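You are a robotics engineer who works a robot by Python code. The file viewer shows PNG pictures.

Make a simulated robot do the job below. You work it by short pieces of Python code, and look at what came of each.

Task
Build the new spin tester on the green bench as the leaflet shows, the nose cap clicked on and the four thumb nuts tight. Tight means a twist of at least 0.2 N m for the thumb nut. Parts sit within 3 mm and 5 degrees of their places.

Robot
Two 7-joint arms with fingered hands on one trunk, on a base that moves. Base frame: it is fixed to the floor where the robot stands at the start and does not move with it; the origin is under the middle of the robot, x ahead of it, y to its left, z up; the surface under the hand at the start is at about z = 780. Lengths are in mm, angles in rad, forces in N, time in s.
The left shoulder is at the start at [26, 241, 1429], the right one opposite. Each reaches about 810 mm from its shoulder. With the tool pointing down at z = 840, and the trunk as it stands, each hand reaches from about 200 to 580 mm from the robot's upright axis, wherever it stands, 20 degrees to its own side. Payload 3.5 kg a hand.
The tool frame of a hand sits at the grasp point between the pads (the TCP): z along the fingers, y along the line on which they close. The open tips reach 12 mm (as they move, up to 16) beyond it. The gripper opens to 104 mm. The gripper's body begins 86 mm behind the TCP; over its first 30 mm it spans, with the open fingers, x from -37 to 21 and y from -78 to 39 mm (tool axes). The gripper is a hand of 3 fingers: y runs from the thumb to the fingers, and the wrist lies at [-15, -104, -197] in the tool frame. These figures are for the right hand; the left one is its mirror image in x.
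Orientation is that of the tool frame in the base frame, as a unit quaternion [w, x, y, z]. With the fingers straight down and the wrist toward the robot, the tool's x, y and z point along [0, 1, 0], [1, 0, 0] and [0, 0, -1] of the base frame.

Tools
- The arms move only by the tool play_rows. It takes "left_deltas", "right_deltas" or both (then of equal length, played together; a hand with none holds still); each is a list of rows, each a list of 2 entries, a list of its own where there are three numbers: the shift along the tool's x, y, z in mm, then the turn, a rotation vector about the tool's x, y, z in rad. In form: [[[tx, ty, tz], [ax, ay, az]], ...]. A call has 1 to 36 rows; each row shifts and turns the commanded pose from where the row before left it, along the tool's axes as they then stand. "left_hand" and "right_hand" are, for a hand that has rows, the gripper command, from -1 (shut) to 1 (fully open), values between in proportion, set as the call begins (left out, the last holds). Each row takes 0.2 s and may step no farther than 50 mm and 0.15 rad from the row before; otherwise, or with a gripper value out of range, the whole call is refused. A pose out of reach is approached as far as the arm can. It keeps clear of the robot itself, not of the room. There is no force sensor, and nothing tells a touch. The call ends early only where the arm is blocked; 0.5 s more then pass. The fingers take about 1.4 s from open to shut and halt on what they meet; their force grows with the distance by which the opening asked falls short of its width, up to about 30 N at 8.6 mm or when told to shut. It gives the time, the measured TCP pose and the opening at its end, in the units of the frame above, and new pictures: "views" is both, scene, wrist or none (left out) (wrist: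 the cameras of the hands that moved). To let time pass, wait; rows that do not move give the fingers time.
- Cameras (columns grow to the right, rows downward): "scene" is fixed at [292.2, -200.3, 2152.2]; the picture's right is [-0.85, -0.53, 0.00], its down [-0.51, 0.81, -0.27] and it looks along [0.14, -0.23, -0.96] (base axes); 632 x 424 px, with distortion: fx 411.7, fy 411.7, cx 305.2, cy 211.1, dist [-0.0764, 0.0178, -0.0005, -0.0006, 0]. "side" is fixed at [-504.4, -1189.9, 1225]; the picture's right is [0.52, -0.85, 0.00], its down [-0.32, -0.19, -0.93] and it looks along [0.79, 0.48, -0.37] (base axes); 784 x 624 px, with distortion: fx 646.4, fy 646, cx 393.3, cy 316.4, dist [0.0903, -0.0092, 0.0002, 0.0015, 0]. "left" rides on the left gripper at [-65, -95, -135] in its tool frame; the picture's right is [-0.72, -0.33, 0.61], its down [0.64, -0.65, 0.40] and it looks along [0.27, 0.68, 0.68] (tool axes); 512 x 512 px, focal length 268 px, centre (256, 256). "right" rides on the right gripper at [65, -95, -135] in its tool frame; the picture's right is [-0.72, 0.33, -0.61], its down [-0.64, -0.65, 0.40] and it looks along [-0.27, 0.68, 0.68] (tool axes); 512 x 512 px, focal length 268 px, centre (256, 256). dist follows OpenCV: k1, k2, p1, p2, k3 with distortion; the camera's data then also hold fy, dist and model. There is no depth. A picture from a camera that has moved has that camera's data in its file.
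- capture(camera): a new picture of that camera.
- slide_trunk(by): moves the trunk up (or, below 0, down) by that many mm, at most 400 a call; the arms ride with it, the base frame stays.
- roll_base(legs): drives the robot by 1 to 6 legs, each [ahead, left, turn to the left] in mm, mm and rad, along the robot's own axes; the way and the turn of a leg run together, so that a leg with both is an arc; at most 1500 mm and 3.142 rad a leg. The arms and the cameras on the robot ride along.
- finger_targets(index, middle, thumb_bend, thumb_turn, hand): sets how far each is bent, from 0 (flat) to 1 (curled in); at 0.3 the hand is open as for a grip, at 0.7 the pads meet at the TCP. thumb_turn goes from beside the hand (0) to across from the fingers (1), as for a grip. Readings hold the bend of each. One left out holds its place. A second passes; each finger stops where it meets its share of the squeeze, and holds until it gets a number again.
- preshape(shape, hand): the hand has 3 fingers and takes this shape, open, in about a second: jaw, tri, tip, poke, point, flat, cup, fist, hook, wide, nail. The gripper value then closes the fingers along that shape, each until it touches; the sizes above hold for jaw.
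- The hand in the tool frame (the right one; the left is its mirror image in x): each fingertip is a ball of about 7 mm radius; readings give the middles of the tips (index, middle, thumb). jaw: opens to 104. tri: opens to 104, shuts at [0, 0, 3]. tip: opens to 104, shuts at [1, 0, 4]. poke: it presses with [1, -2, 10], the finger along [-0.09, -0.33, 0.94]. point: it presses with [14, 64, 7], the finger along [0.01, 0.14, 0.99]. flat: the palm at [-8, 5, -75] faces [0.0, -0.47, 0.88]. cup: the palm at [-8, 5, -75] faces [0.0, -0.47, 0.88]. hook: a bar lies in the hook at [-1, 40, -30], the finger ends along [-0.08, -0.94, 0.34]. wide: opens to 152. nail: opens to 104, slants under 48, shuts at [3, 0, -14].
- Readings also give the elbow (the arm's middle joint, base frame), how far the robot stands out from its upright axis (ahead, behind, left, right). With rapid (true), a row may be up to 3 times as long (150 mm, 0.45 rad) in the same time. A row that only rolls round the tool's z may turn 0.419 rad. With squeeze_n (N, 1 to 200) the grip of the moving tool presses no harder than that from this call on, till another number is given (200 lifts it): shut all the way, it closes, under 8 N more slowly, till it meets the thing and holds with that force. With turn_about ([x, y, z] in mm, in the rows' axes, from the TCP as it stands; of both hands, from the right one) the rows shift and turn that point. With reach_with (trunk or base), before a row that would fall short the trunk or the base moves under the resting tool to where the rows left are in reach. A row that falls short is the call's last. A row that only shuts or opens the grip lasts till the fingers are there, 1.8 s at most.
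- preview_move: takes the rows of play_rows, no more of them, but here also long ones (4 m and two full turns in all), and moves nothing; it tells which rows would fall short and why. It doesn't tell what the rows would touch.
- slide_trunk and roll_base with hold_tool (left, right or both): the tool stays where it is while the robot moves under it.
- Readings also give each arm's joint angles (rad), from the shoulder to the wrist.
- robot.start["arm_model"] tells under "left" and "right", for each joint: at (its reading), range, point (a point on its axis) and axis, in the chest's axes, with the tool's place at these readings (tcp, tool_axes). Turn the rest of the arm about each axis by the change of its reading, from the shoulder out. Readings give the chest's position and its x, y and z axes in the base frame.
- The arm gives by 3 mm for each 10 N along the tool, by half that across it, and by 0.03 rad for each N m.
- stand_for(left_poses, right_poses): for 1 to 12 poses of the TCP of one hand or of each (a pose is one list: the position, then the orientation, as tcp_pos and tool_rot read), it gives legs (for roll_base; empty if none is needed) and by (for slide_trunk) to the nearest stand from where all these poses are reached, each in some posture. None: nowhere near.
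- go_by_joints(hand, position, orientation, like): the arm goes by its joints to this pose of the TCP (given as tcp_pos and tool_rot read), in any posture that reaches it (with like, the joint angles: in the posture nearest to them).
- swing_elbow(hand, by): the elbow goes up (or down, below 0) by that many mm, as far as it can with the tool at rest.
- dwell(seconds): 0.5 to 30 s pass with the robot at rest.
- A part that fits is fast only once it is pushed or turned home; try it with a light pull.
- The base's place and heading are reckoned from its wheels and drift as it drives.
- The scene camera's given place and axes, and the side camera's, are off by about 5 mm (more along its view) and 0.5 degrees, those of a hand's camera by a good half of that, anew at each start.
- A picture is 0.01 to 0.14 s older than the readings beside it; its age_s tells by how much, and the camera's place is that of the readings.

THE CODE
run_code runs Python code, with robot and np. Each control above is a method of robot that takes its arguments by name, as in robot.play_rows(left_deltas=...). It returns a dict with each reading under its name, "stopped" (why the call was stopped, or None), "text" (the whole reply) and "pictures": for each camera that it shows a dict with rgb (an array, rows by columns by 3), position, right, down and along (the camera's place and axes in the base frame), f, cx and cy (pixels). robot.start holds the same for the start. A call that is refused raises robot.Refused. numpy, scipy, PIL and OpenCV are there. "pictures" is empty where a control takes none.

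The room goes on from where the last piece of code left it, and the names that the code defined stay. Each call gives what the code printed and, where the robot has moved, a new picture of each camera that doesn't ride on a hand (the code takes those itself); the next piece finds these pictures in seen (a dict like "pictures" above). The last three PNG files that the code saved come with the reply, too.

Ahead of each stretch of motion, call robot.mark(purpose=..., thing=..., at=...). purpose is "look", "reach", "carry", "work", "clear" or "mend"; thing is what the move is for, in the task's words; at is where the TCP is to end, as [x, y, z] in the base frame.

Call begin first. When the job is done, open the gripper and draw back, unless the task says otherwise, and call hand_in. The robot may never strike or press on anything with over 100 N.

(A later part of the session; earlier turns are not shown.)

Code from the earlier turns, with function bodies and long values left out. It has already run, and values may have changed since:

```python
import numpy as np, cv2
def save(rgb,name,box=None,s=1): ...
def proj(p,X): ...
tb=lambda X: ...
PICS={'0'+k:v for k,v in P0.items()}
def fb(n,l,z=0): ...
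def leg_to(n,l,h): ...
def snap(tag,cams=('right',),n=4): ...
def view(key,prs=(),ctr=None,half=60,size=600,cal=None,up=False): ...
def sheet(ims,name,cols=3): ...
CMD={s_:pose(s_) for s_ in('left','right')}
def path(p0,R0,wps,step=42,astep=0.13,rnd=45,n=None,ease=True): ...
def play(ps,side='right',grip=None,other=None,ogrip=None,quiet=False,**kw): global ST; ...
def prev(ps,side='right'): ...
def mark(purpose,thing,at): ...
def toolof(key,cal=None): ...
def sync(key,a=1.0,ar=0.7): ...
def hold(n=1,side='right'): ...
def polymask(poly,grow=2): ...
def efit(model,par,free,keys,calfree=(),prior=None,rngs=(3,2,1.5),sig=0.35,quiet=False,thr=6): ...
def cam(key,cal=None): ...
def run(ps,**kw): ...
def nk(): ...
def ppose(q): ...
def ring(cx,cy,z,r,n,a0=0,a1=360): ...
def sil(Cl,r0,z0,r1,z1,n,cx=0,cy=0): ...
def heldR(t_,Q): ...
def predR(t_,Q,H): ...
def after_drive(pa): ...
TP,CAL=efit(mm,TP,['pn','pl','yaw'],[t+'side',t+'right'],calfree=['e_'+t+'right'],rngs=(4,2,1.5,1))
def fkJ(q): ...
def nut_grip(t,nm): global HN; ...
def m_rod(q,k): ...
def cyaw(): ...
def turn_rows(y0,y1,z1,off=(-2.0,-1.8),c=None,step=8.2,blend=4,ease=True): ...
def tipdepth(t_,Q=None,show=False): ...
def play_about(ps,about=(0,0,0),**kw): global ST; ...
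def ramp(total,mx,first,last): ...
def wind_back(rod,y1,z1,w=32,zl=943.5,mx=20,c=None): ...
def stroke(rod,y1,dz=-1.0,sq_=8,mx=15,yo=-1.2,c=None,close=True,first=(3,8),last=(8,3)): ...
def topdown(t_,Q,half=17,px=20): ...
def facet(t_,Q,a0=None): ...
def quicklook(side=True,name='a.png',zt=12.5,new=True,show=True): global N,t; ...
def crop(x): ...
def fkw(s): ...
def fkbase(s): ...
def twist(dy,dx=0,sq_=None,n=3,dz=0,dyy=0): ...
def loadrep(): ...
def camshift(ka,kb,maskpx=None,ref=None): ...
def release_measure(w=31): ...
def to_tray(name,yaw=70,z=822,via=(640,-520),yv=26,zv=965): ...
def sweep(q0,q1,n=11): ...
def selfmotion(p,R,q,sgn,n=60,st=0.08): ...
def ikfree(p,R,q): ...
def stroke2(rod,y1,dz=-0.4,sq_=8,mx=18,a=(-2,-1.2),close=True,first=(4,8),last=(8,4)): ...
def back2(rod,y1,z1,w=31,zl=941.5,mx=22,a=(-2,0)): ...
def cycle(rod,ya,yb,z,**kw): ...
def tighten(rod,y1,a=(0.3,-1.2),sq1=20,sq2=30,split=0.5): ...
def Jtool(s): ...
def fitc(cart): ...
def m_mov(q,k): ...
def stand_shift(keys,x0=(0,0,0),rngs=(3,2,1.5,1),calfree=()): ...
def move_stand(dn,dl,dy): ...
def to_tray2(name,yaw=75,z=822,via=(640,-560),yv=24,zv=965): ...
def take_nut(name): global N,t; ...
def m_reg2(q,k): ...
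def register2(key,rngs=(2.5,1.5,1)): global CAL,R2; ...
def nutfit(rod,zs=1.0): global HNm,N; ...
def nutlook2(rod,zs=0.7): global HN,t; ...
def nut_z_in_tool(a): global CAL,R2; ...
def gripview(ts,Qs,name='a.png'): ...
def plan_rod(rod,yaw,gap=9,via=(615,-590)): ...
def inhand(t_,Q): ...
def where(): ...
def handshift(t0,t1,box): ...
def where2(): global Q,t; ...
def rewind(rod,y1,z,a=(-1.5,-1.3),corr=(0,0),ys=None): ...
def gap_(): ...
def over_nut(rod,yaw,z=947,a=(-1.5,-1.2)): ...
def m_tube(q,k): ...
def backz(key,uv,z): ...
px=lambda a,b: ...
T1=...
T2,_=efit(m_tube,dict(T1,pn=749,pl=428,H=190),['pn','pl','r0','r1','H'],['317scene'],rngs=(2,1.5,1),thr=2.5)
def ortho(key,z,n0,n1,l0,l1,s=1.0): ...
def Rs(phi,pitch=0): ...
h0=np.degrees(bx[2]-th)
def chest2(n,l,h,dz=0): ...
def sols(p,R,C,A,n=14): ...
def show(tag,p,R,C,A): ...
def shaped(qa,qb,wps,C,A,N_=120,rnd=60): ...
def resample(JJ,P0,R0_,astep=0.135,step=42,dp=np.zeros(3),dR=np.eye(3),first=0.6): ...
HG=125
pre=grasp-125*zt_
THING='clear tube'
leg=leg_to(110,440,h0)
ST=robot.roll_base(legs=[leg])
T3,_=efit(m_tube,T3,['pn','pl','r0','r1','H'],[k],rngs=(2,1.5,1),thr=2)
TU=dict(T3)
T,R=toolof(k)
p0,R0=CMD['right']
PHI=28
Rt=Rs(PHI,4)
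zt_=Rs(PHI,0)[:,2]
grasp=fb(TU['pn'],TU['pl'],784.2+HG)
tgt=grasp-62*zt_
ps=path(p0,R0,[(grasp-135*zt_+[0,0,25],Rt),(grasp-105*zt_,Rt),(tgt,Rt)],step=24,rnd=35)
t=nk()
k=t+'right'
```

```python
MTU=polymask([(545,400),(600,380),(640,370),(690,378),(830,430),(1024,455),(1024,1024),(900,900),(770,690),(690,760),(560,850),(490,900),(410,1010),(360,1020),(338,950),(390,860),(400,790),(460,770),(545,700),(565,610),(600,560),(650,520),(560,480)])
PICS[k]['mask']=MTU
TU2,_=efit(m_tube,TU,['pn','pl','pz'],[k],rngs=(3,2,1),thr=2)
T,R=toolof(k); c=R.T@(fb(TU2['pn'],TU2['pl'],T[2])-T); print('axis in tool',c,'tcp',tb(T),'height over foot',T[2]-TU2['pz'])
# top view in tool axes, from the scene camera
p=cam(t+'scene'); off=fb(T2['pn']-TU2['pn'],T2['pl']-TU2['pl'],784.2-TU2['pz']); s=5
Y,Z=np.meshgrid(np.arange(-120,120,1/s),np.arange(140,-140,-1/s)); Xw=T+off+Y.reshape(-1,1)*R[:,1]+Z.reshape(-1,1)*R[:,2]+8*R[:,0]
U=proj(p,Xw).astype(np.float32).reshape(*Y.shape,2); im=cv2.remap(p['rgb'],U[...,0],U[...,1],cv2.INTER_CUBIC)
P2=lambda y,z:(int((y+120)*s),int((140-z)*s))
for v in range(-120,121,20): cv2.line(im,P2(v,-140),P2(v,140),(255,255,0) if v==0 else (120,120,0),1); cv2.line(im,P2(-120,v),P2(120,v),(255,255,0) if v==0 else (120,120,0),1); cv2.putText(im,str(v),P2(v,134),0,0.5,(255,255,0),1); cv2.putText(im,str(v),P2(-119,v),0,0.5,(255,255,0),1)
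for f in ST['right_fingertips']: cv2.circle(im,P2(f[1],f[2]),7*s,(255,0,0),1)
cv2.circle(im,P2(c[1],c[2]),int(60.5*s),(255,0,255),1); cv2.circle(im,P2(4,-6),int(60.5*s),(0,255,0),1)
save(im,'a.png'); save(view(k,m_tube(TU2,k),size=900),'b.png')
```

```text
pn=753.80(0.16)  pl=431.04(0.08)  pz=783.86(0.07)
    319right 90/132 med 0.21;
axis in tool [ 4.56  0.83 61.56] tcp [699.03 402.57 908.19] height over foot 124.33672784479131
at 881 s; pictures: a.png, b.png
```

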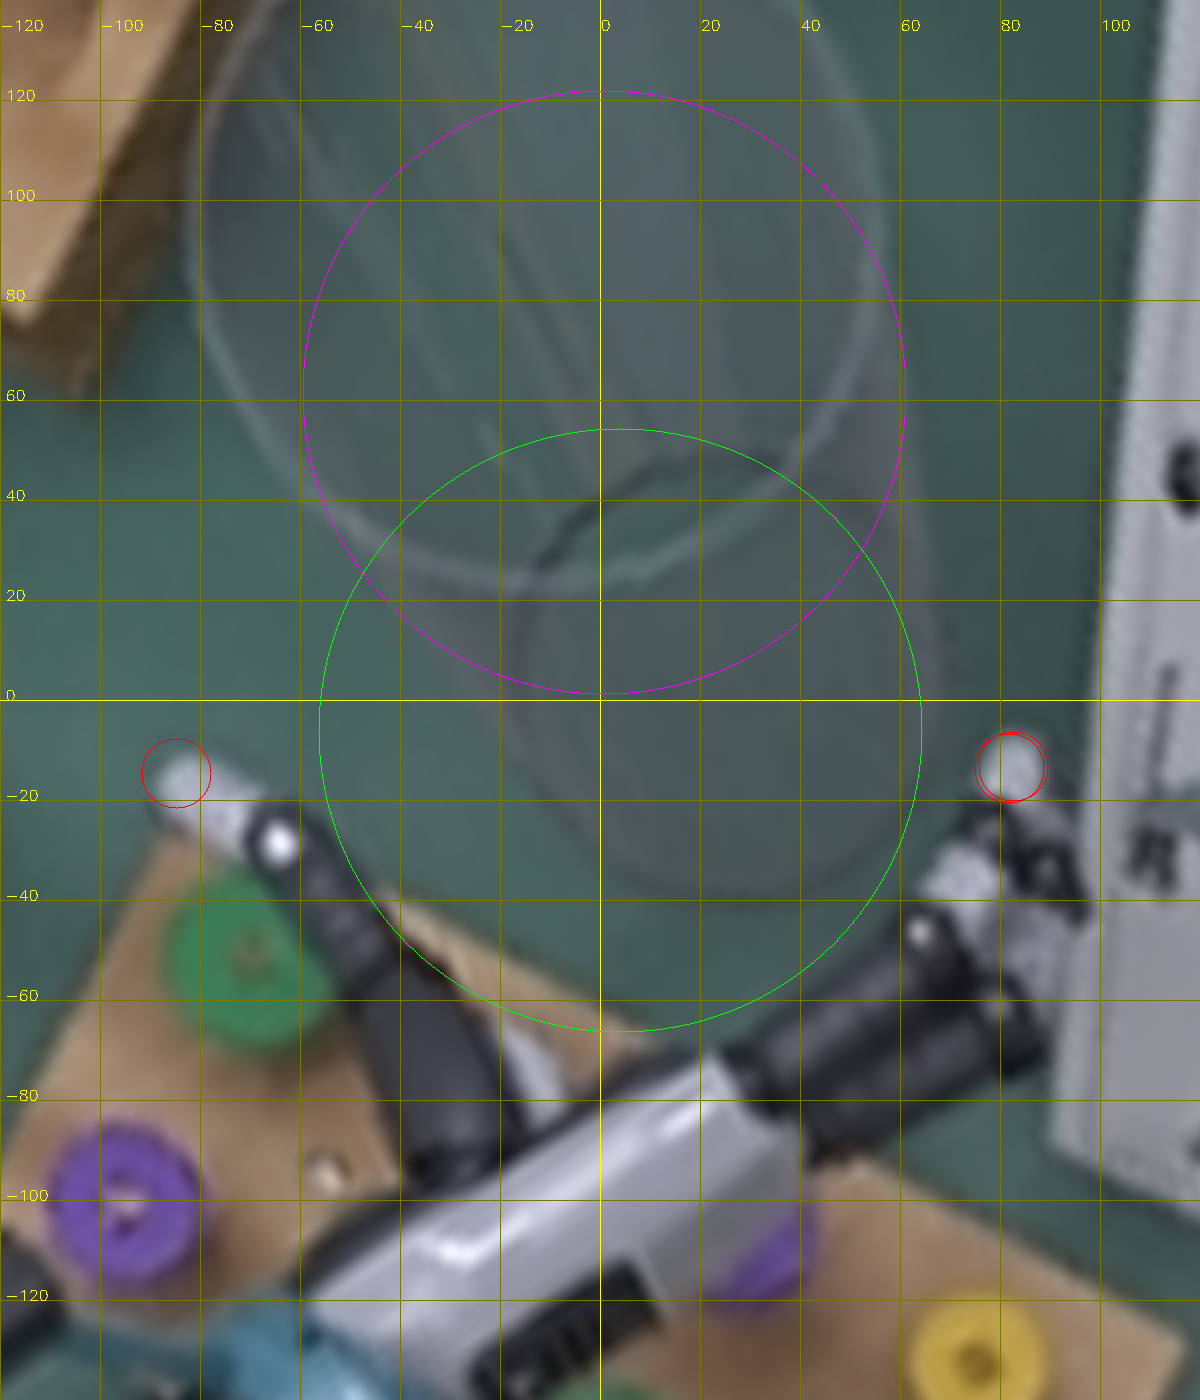

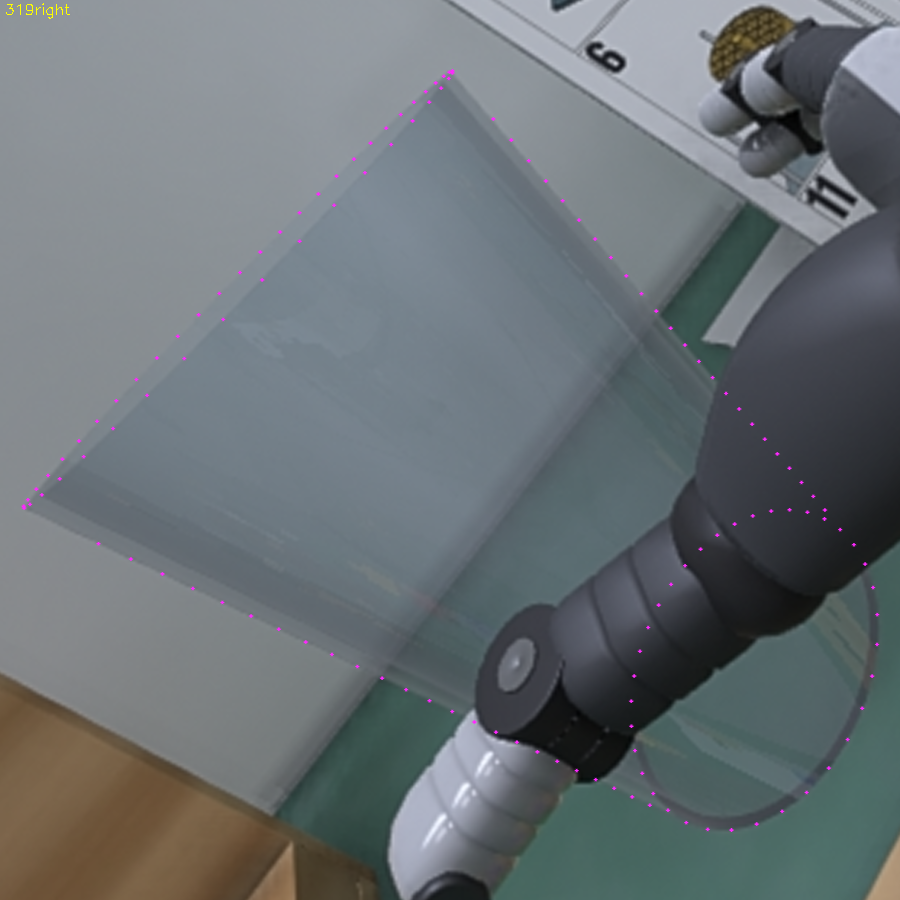

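```python
TU=dict(TU2); sync(k,1,1); p0,R0=CMD['right']; HG=98
Rt=Rs(PHI,7); CT=np.array([0,11.5,3.5]); tgt=fb(TU['pn'],TU['pl'],TU['pz']+HG)-Rt@CT
ps=path(p0,R0,[(tgt-30*zt_+[0,0,2],Rt),(tgt,Rt)],step=14,rnd=15)
for p,R in ps: print(np.round(tb(p)),end=' ')
T_,B_,J_,O_=fkJ(np.array(ST['right_joint angles'])); print(prev(ps).split('\n')[0])
mark('reach',THING,tgt); run(ps)
def tubelook(free=('pn','pl','pz'),Q0=None,mask=None,n=6,rngs=(4,2.5,1.5,1)):
    global t,k
    t=nk(); snap(t,('right','side','scene'),n); k=t+'right'; CAL['e_'+k]=np.zeros(6); PICS[k]['mask']=MTU if mask is None else mask
    Q,_=efit(m_tube,Q0 or TU,list(free),[k],rngs=rngs,thr=2); T,R=toolof(k); P,Rq=ppose(Q); a=R.T@Rq[:,2]; f=R.T@(P-T); c=f-a*f[0]/a[0]
    print('axis in tool',np.round(c,2),'foot',np.round(f,1),'dir',np.round(a*1000),'tcp',np.round(tb(T),1)); return Q
TQ=tubelook()
sheet([view(k,m_tube(TQ,k),ctr=(256,256),half=256,size=900),view(t+'scene',(),ctr=fb(730,420,882),half=50,size=900)],'a.png',2)
```

```text
[702. 406. 904.] [708. 413. 897.] [715. 420. 890.] [723. 427. 885.] [734. 433. 883.] [742. 438. 883.] [745. 440. 882.] every row is in reach
right t=882.7 at [754.38 437.29 881.2 ] yaw -62.4 meas-cmd [ 9.04 -2.27 -1.08] rot [ 4.12 -3.2  -7.64] w=151.5 q=[0.143, 0.218, -0.103, 0.714, 1.503, 1.056, 0.74] chest z 1386.6 stopped=None
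pn=753.99(0.11)  pl=431.43(0.07)  pz=783.35(0.05)
    320right 79/132 med 0.32;
axis in tool [ 0.   10.82  3.25] foot [-99.3  10.9  15. ] dir [ 993.   -1. -118.] tcp [746.1 439.5 883.8]
at 883 s; pictures: scene, side, a.png
```

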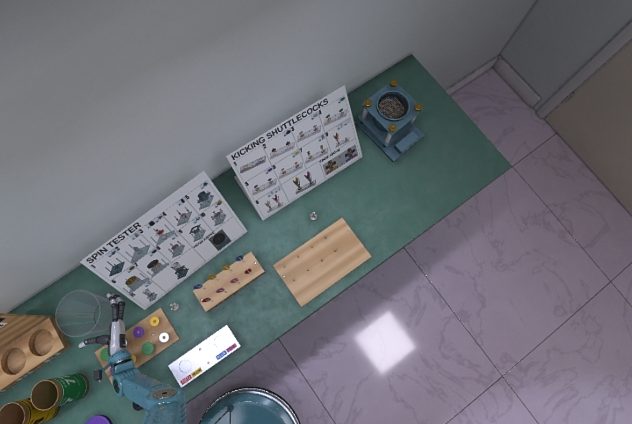

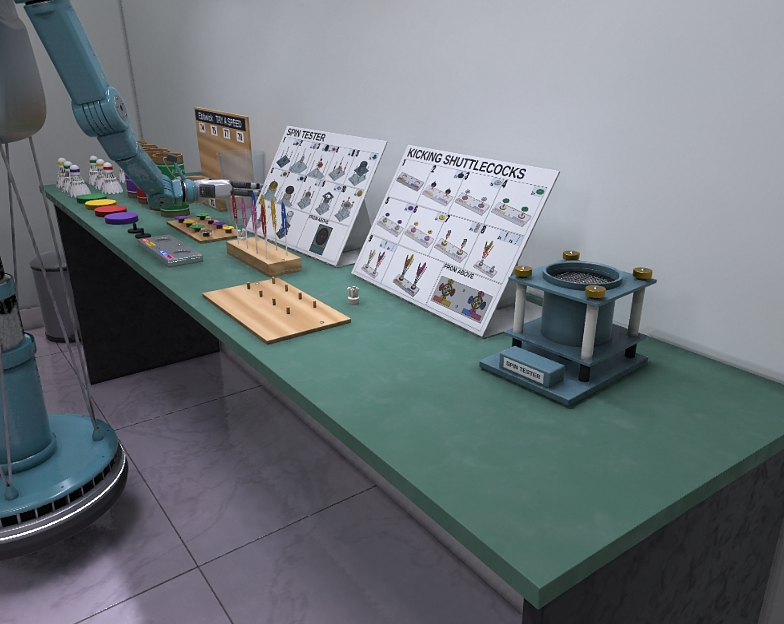

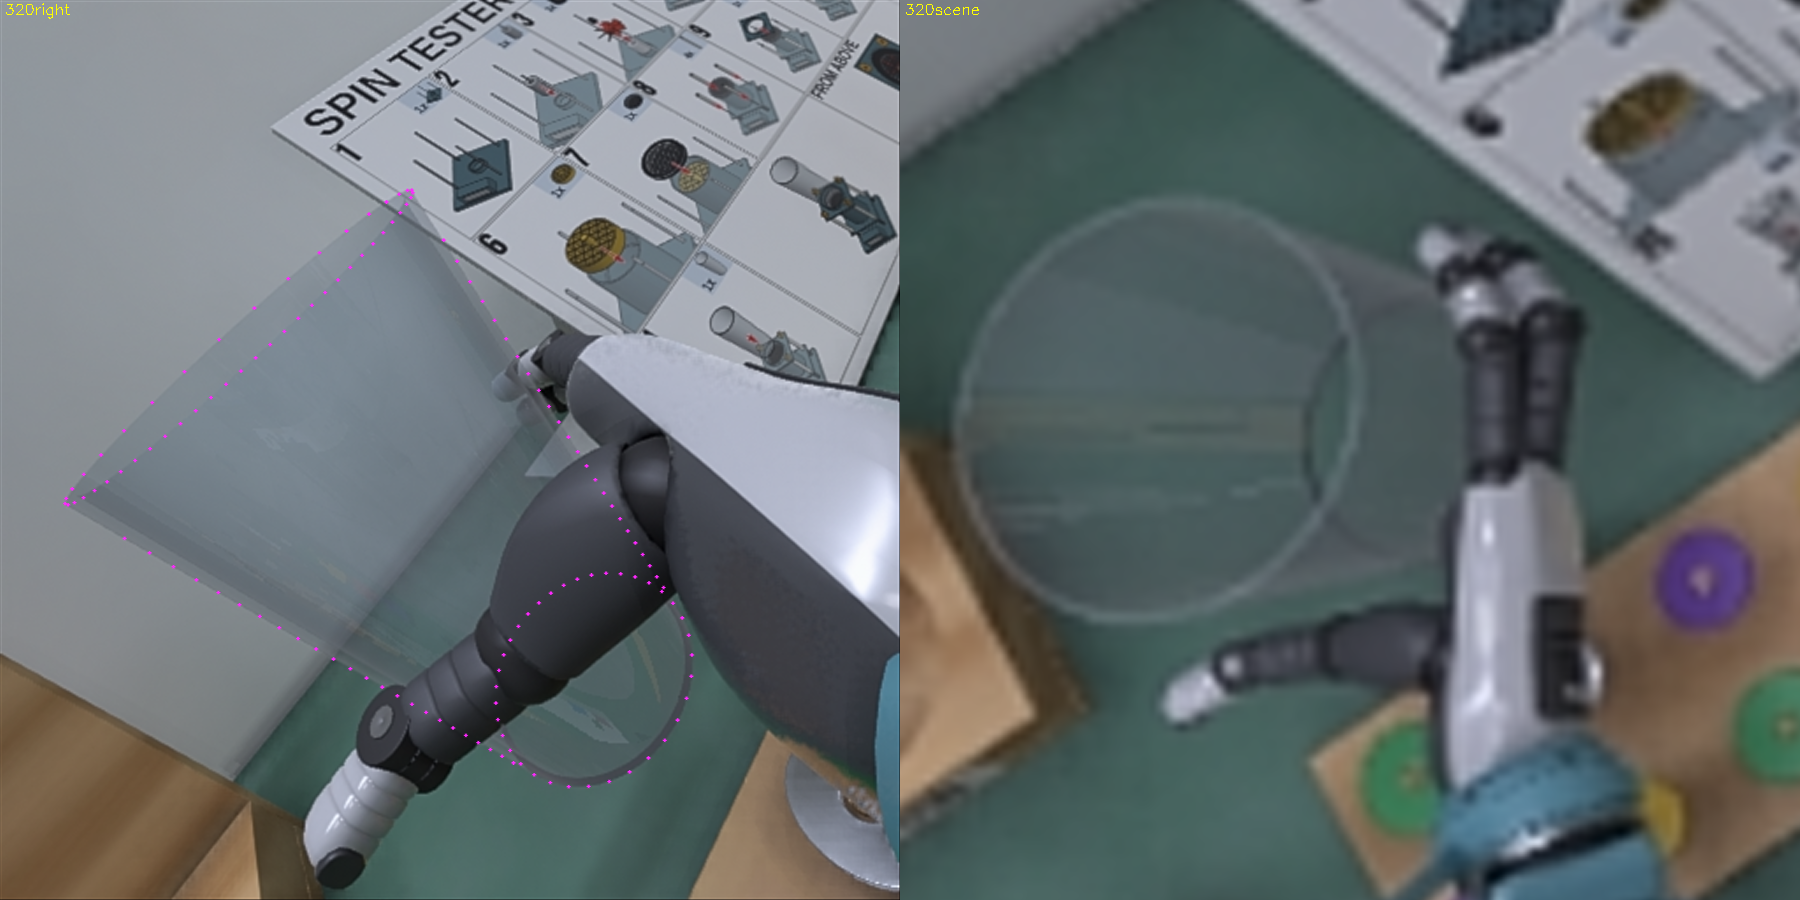

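```python
t=nk(); snap(t,('right','scene','side')); k=t+'right'
save(PICS[k]['rgb'],'a.png',s=2)
c=fb(753.9,431.2,880)
sheet([view(t+'scene',ctr=c,half=60),view(t+'side',ctr=c,half=60)],'b.png',cols=2)
print(t)
```

```text
321
at 883 s; pictures: a.png, b.png
```

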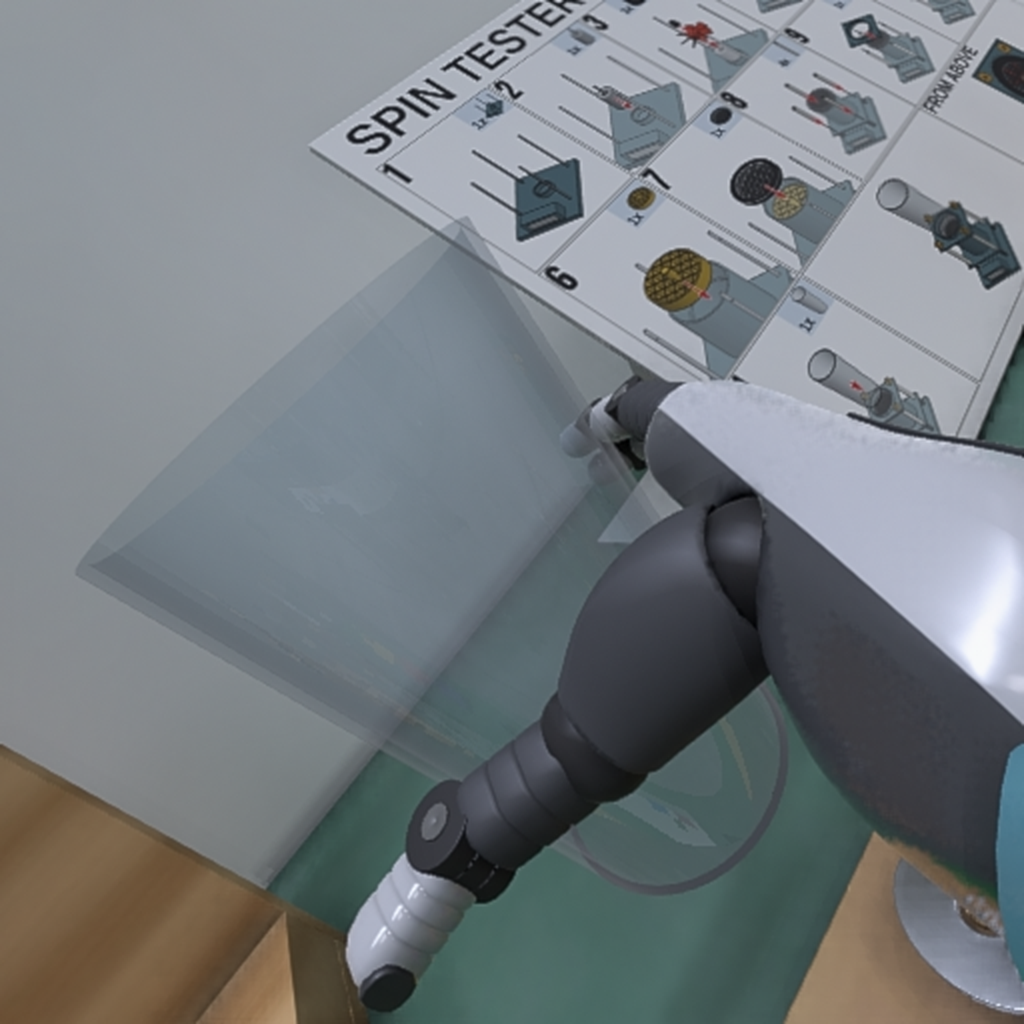

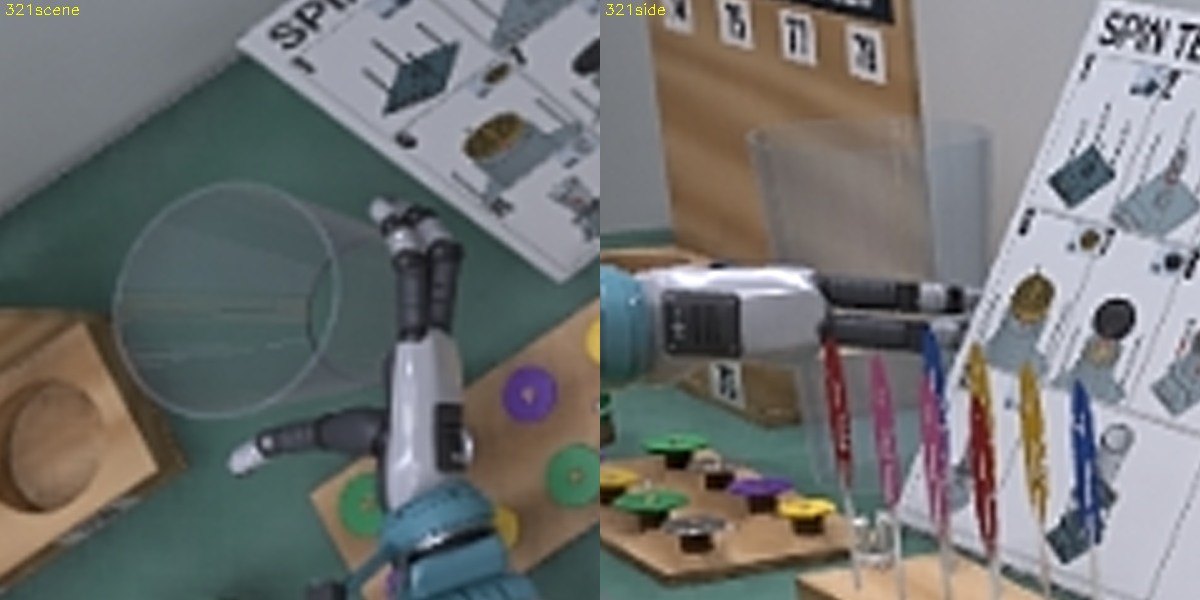

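```python
mark('reach',THING,CMD['right'][0])
play(hold(1),grip=-1,squeeze_n=6)
print(ST['right_fingertips'],ST['right_bend'])
w0=ST['right_width']
t=nk(); snap(t,('right','scene','side')); k=t+'right'
save(PICS[k]['rgb'],'a.png',s=2)
sheet([view(t+'scene',ctr=c,half=60),view(t+'side',ctr=c,half=60)],'b.png',cols=2)
print(t)
```

```text
right t=886.2 at [754.09 436.96 881.  ] yaw -62.4 meas-cmd [ 8.75 -2.61 -1.28] rot [ 6.67 -1.99 -7.81] w=112.2 q=[0.141, 0.218, -0.101, 0.716, 1.504, 1.054, 0.738] chest z 1386.6 stopped=None
[[5.7, 62.8, 1.3], [-10.6, 60.9, 1.7], [0.1, -62.8, -0.5]] [0.29, 0.29, 0.38, 0.97]
322
at 886 s; pictures: scene, side, a.png, b.png
```

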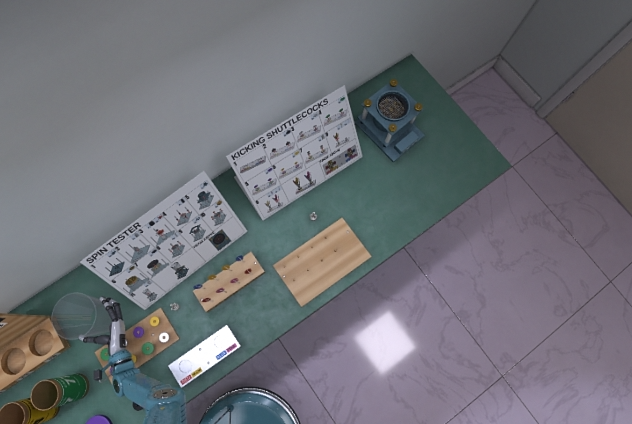

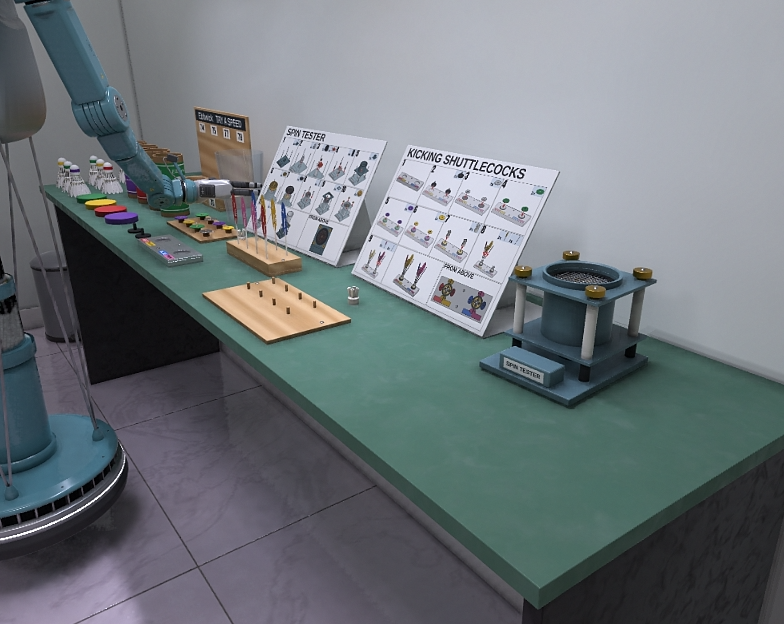

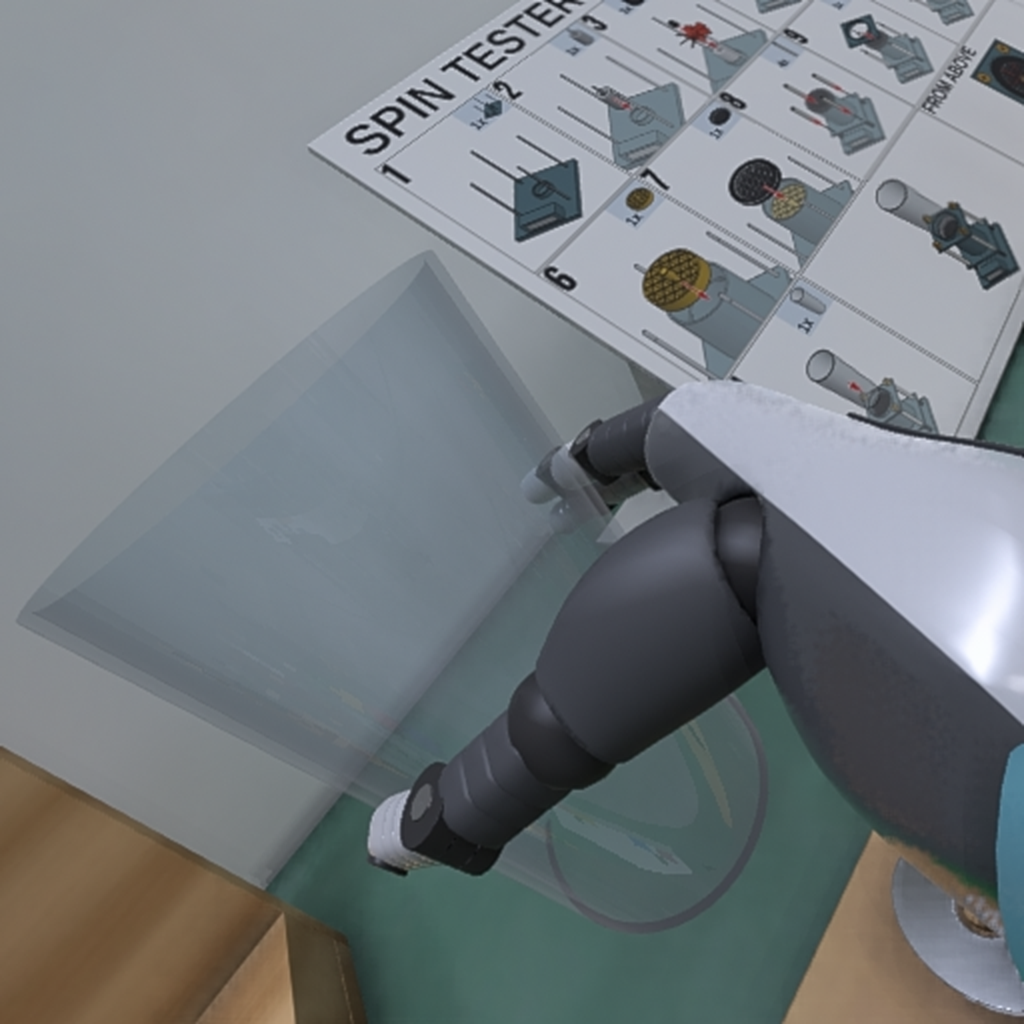

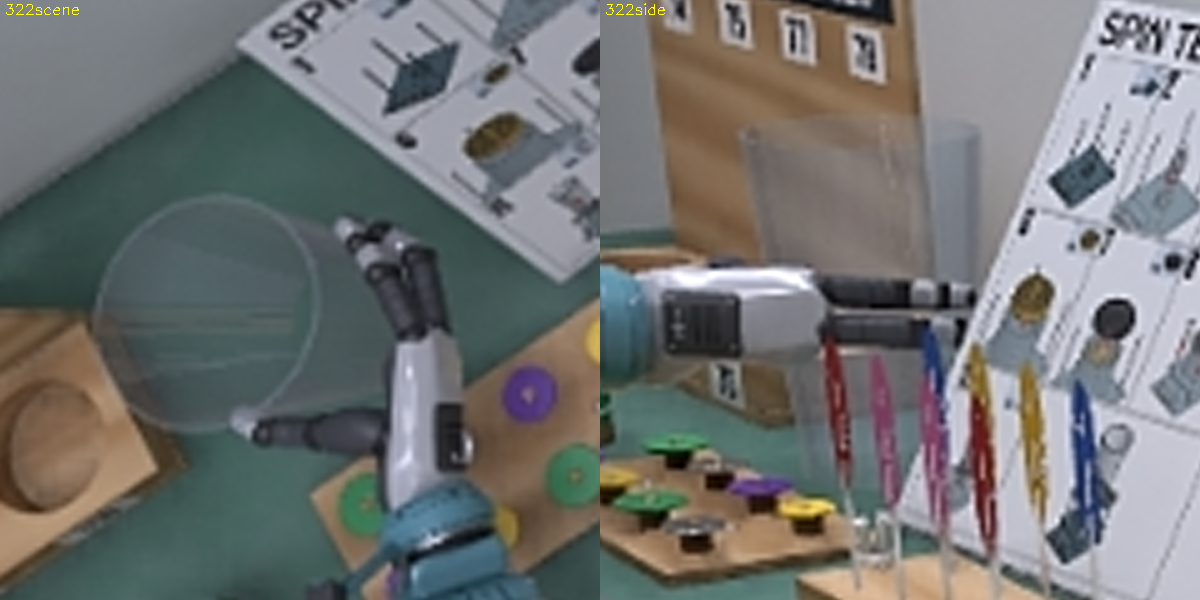

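```python
MTU2=polymask([(355,880),(360,790),(430,750),(500,700),(535,640),(600,560),(555,530),(510,500),(525,455),(590,410),(660,385),(740,365),(1024,430),(1024,940),(960,920),(860,830),(760,705),(735,700),(620,785),(555,830),(490,890)])
Q=tubelook(('pn','pl','pz','tn','tl'),dict(TQ,pl=441,pn=752),MTU2)
sheet([view(k,m_tube(Q,k),size=900)],'a.png',cols=1)
Qs,_=efit(m_tube,dict(TQ,pl=439,pn=746),['pn','pl'],[t+'scene'],rngs=(3,2,1.5,1),thr=2)
print(ST['right_width'])
```

```text
pn=754.34(0.27)  pl=440.98(0.16)  pz=783.42(0.06)  tn=-3.97(1.25)  tl=3.10(0.97)
    323right 63/132 med 0.27;
axis in tool [0.   1.84 8.33] foot [-98.4   2.4  20.3] dir [ 993.   -6. -121.] tcp [745.8 439.1 883.5]
pn=749.52(0.31)  pl=442.17(0.32)
    323scene 115/132 med 0.31;
112.2
at 886 s; pictures: a.png
```

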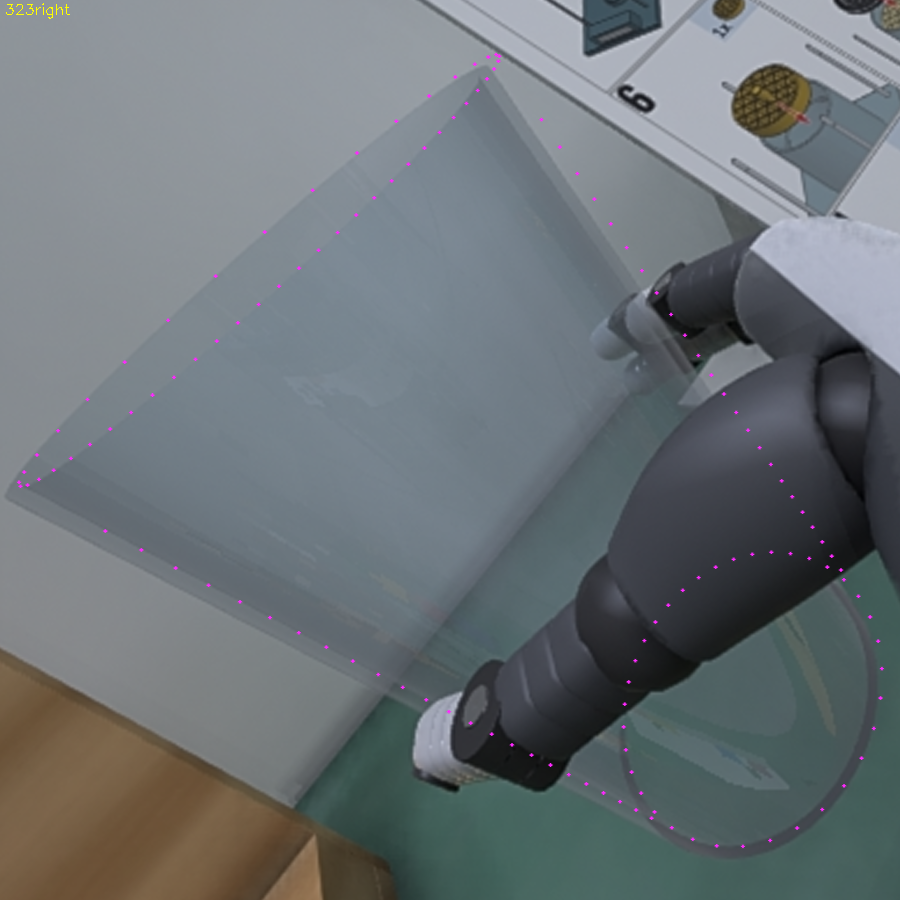

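```python
Q=tubelook(('pn','pl','pz','tn','tl'),dict(TQ,pl=444.2,pn=754.3),MTU2,rngs=(2,1.5,1))
sheet([view(k,m_tube(Q,k),size=900)],'a.png',cols=1)
```

```text
pn=754.27(0.13)  pl=444.18(0.11)  pz=783.29(0.05)  tn=-2.71(1.04)  tl=2.42(0.81)
    324right 82/132 med 0.28;
axis in tool [ 0.   -0.91  9.85] foot [-98.4  -0.4  21.7] dir [ 993.   -5. -120.] tcp [745.8 439.1 883.5]
at 886 s; pictures: a.png
```

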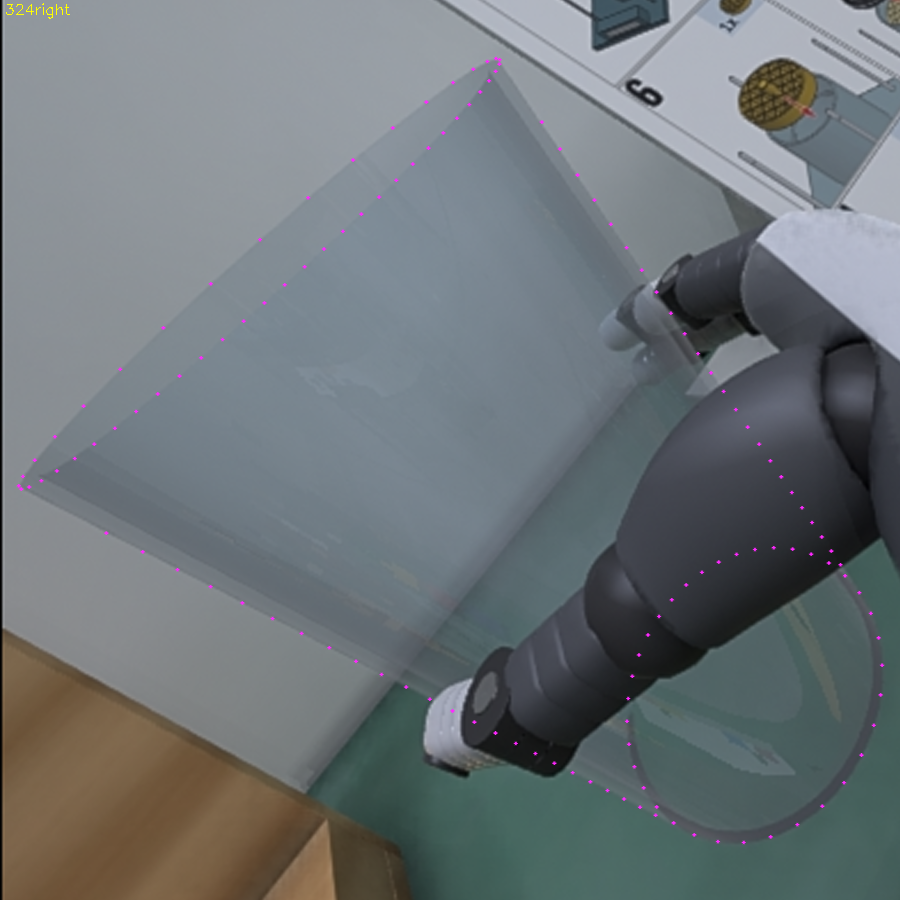

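```python
Q324=Q; H0=heldR(t,Q)
p,R=CMD['right']; mark('carry',THING,p+[0,0,8])
run([(p+[0,0,3],R),(p+[0,0,8],R)])
Q=tubelook(('pn','pl','pz','tn','tl'),predR('324',dict(Q),H0)|dict(pz=790.5),MTU2,rngs=(2.5,1.5,1))
print(ST['right_width'],ST['right_fingertips'])
sheet([view(k,m_tube(Q,k),size=900)],'a.png',cols=1)
```

```text
right t=887.2 at [756.6  436.92 886.4 ] yaw -62.5 meas-cmd [11.26 -2.64 -3.88] rot [ 4.68 -1.28 -9.08] w=111.2 q=[0.108, 0.22, -0.082, 0.798, 1.524, 1.044, 0.682] chest z 1386.6 stopped=None
pn=754.98(0.17)  pl=442.11(0.15)  pz=790.19(0.09)  tn=13.16(1.71)  tl=20.13(1.07)
    325right 54/132 med 0.28;
axis in tool [ 0.    0.09 11.54] foot [-98.8   1.4  21.4] dir [ 995.  -14. -100.] tcp [746.1 438.8 890.8]
111.2 [[5.7, 62.8, 1.3], [-10.6, 60.9, 1.7], [-1.1, -62.9, 0.6]]
at 887 s; pictures: scene, side, a.png
```

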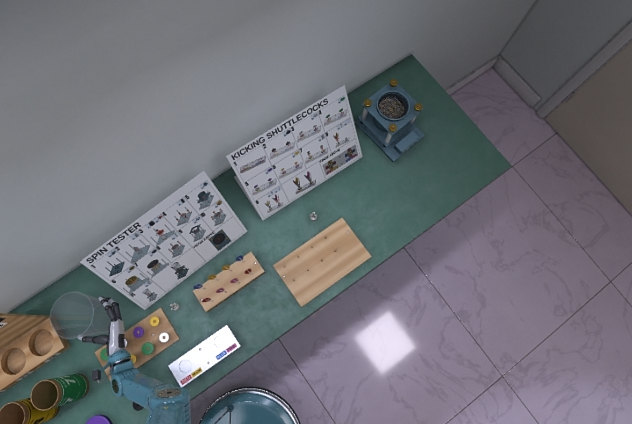

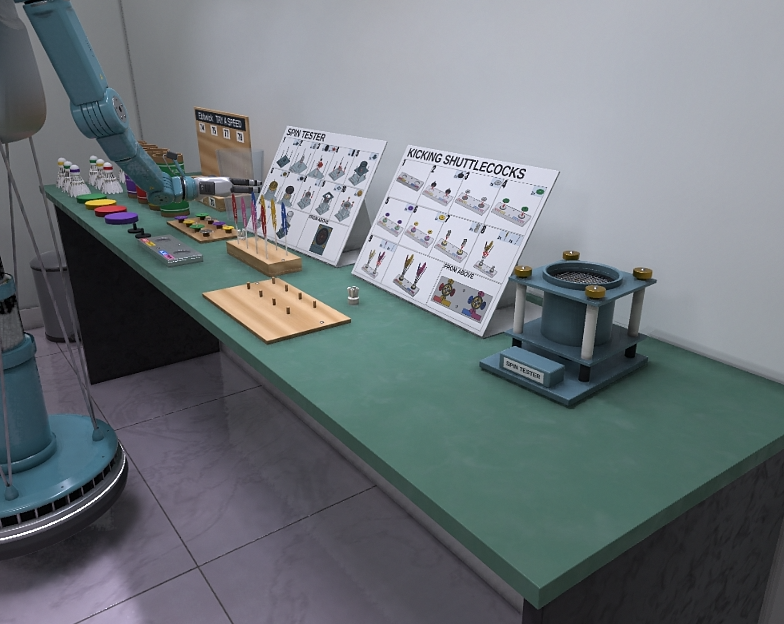

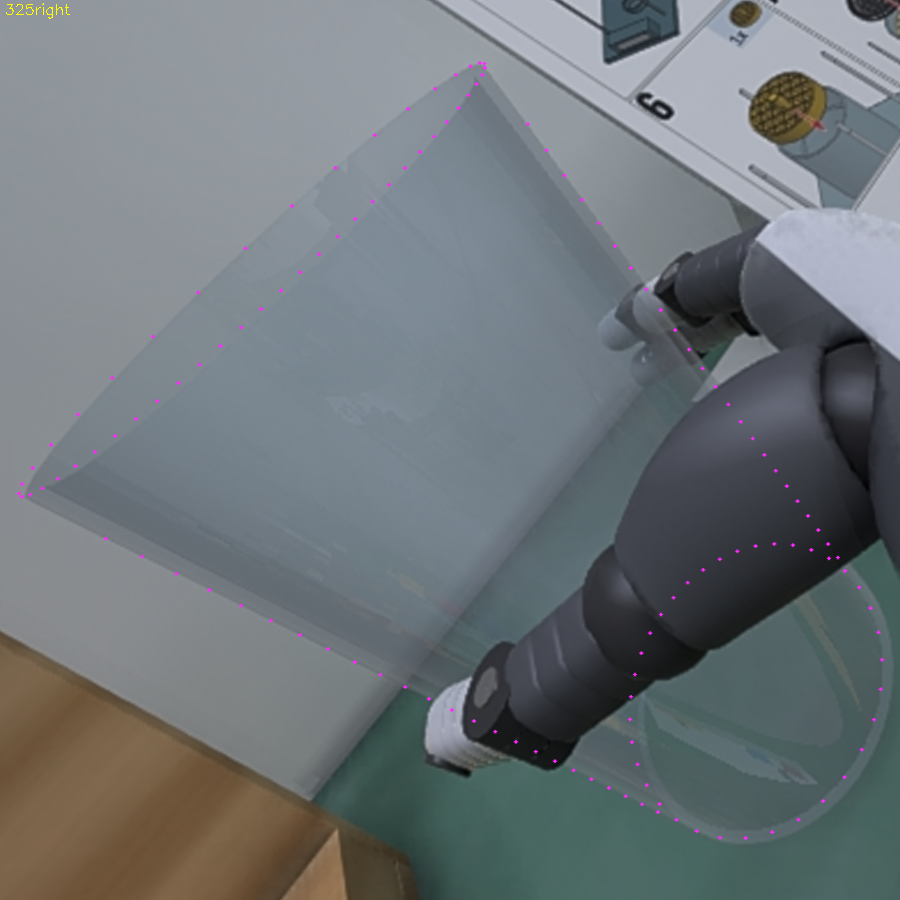

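```python
def tubefit(key,Q0,free=('pn','pl','pz','tn','tl'),rngs=(2,1.5,1),quiet=False):
    Q,_=efit(m_tube,Q0,list(free),[key],rngs=rngs,thr=2,quiet=quiet); T,R=toolof(key); P,Rq=ppose(Q); a=R.T@Rq[:,2]; f=R.T@(P-T); c=f-a*f[0]/a[0]
    print('axis in tool',np.round(c,2),'foot',np.round(f,1),'dir',np.round(a*1000),'tcp',np.round(tb(T),1)); return Q
res=[]
for dn,dl,tn,tl in [(2,-2,20,40),(0,-3,30,40),(-2,-3,40,40),(3,-1,0,40)]:
    res.append(tubefit(k,dict(Q,pn=Q['pn']+dn,pl=Q['pl']+dl,tn=tn,tl=tl)))
sheet([view(k,m_tube(r,k),size=700) for r in res],'a.png',cols=2)
```

```text
pn=756.19(0.23)  pl=441.67(0.19)  pz=789.74(0.06)  tn=29.77(1.31)  tl=29.93(1.16)
    325right 70/132 med 0.25;
axis in tool [ 0.    0.96 14.34] foot [-99.1   2.4  22.3] dir [997. -14. -80.] tcp [746.1 438.8 890.8]
pn=754.95(0.17)  pl=441.54(0.16)  pz=789.70(0.05)  tn=27.03(1.34)  tl=27.53(1.00)
    325right 74/132 med 0.24;
axis in tool [ 0.    0.57 12.83] foot [-99.3   1.9  21.2] dir [996. -14. -84.] tcp [746.1 438.8 890.8]
pn=754.97(0.16)  pl=440.86(0.16)  pz=789.78(0.05)  tn=25.92(1.41)  tl=30.26(1.03)
    325right 74/132 med 0.33;
axis in tool [ 0.    0.9  12.55] foot [-99.2   2.5  20.9] dir [996. -16. -84.] tcp [746.1 438.8 890.8]
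pn=756.84(0.23)  pl=440.93(0.16)  pz=790.12(0.08)  tn=22.66(1.66)  tl=36.25(1.23)
    325right 57/132 med 0.28;
axis in tool [ 0.    1.04 14.23] foot [-98.7   3.3  22.5] dir [996. -23. -84.] tcp [746.1 438.8 890.8]
at 887 s; pictures: a.png
```

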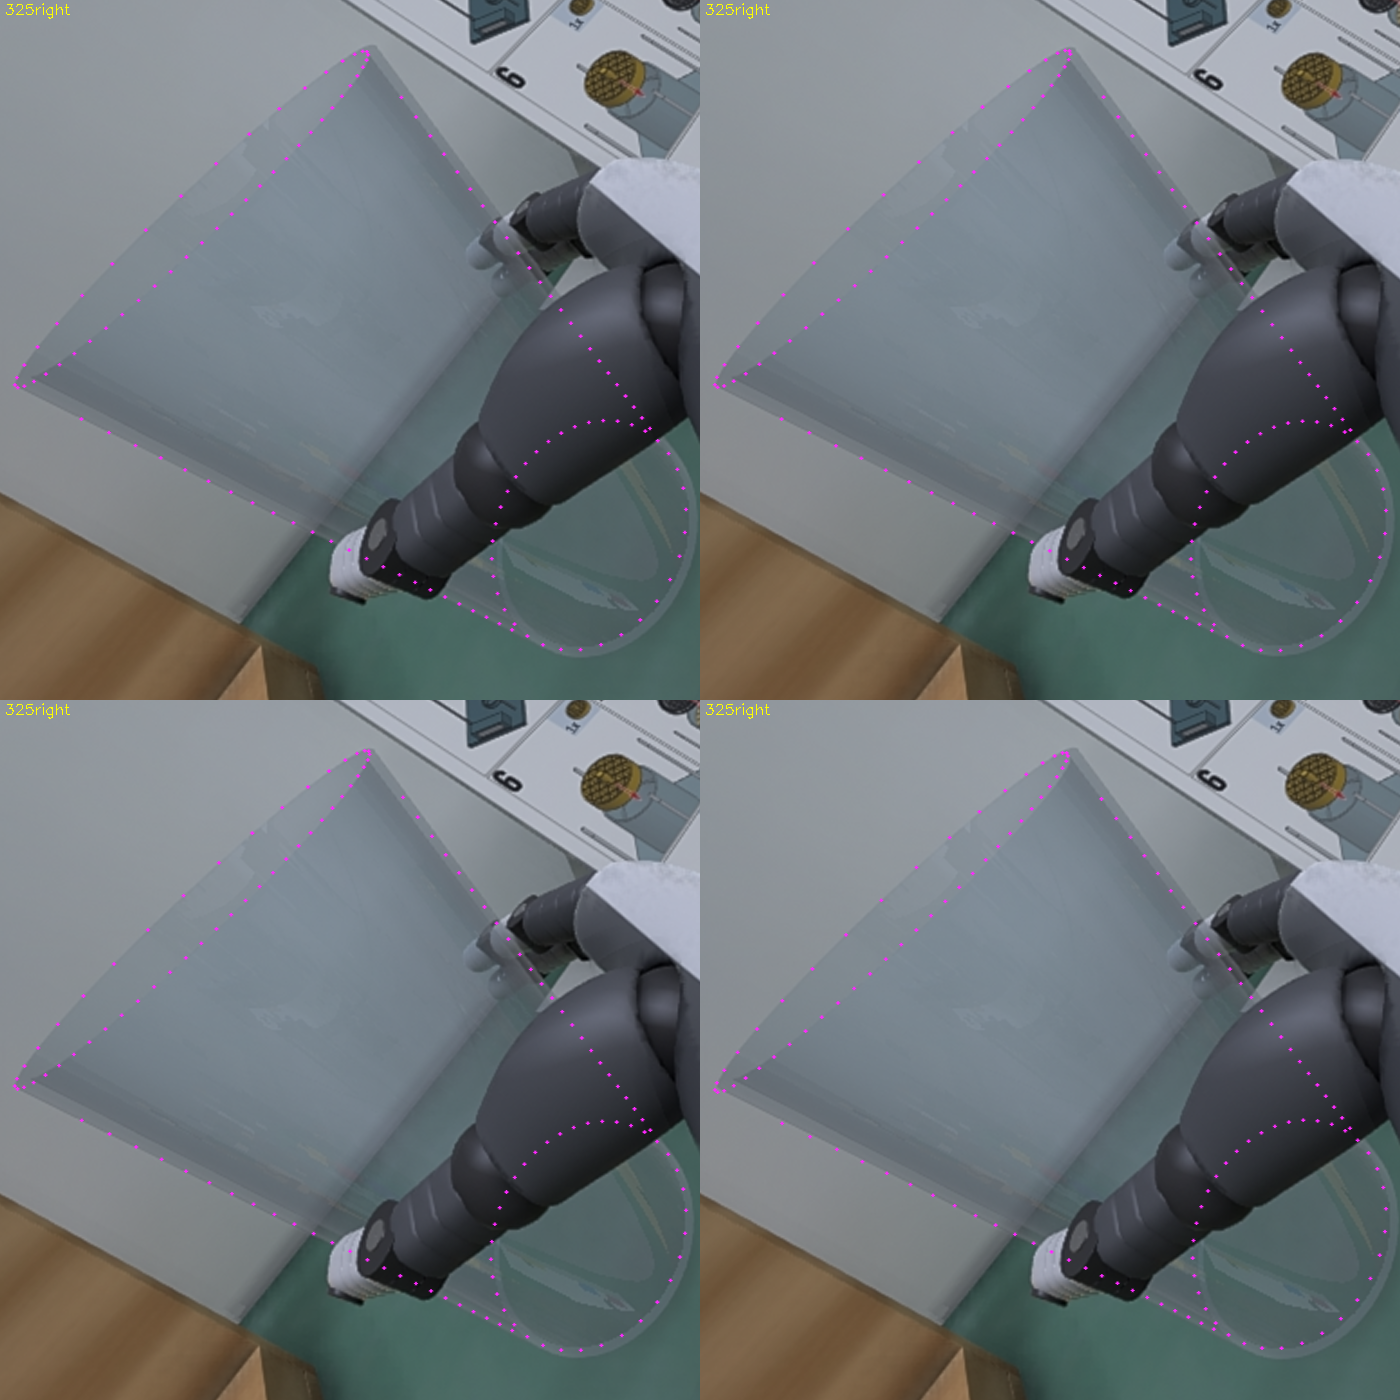

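```python
def m_tube2(q,k):
    P,R=ppose(q); Cl=R.T@(cam(k,q.get('_cal'))['position']-P); o=[]; w=q.get('w',2.2)
    o+=sil(Cl,q['r0'],0,q['r1'],q['H'],24)
    o+=sil(Cl,q['r0']-w,0,q['r1']-w,q['H'],16)
    o.append(ring(0,0,q['H'],q['r1'],48))
    o.append(ring(0,0,0,q['r0'],48)); o.append(ring(0,0,0,q['r0']-w,48))
    X=np.concatenate([a for a,b in o]); T=np.concatenate([b for a,b in o])
    return [('p',X@R.T+P,T@R.T)]
def tubefit(key,Q0,free=('pn','pl','pz','tn','tl'),rngs=(1.5,1.2,1),quiet=False,model=m_tube2):
    Q,_=efit(model,dict({'w':2.2},**Q0),list(free),[key],rngs=rngs,thr=2,quiet=quiet); T,R=toolof(key); P,Rq=ppose(Q); a=R.T@Rq[:,2]; f=R.T@(P-T); c=f-a*f[0]/a[0]
    print('axis in tool',np.round(c,2),'foot',np.round(f,1),'dir',np.round(a*1000),'tcp',np.round(tb(T),1)); return Q
res=[]
for pn,pl,tn,tl in [(752.5,440.5,35,30),(751.5,440,40,35),(753,440,30,30),(751,441,35,25)]:
    res.append(tubefit(k,dict(Q,pn=pn,pl=pl,tn=tn,tl=tl,pz=789.8)))
sheet([view(k,m_tube2(r,k),size=700) for r in res],'a.png',cols=2)
```

```text
pn=752.89(0.11)  pl=440.92(0.11)  pz=789.52(0.05)  tn=25.98(1.00)  tl=27.09(0.75)
    325right 102/224 med 0.26;
axis in tool [ 0.    0.14 10.61] foot [-99.7   1.5  19.1] dir [996. -14. -85.] tcp [746.1 438.8 890.8]
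pn=752.72(0.11)  pl=440.49(0.10)  pz=789.49(0.05)  tn=27.88(1.08)  tl=30.02(0.76)
    325right 107/224 med 0.29;
axis in tool [ 0.    0.27 10.56] foot [-99.8   1.8  18.8] dir [997. -15. -82.] tcp [746.1 438.8 890.8]
pn=752.84(0.11)  pl=440.62(0.11)  pz=789.52(0.05)  tn=26.34(1.01)  tl=28.59(0.75)
    325right 107/224 med 0.29;
axis in tool [ 0.    0.26 10.52] foot [-99.7   1.7  18.9] dir [996. -15. -84.] tcp [746.1 438.8 890.8]
pn=751.42(0.15)  pl=441.03(0.10)  pz=790.02(0.10)  tn=34.45(1.47)  tl=26.48(0.68)
    325right 85/224 med 0.11;
axis in tool [ 0.   -0.19 10.05] foot [-99.4   0.7  17.8] dir [997.  -9. -78.] tcp [746.1 438.8 890.8]
at 887 s; pictures: a.png
```

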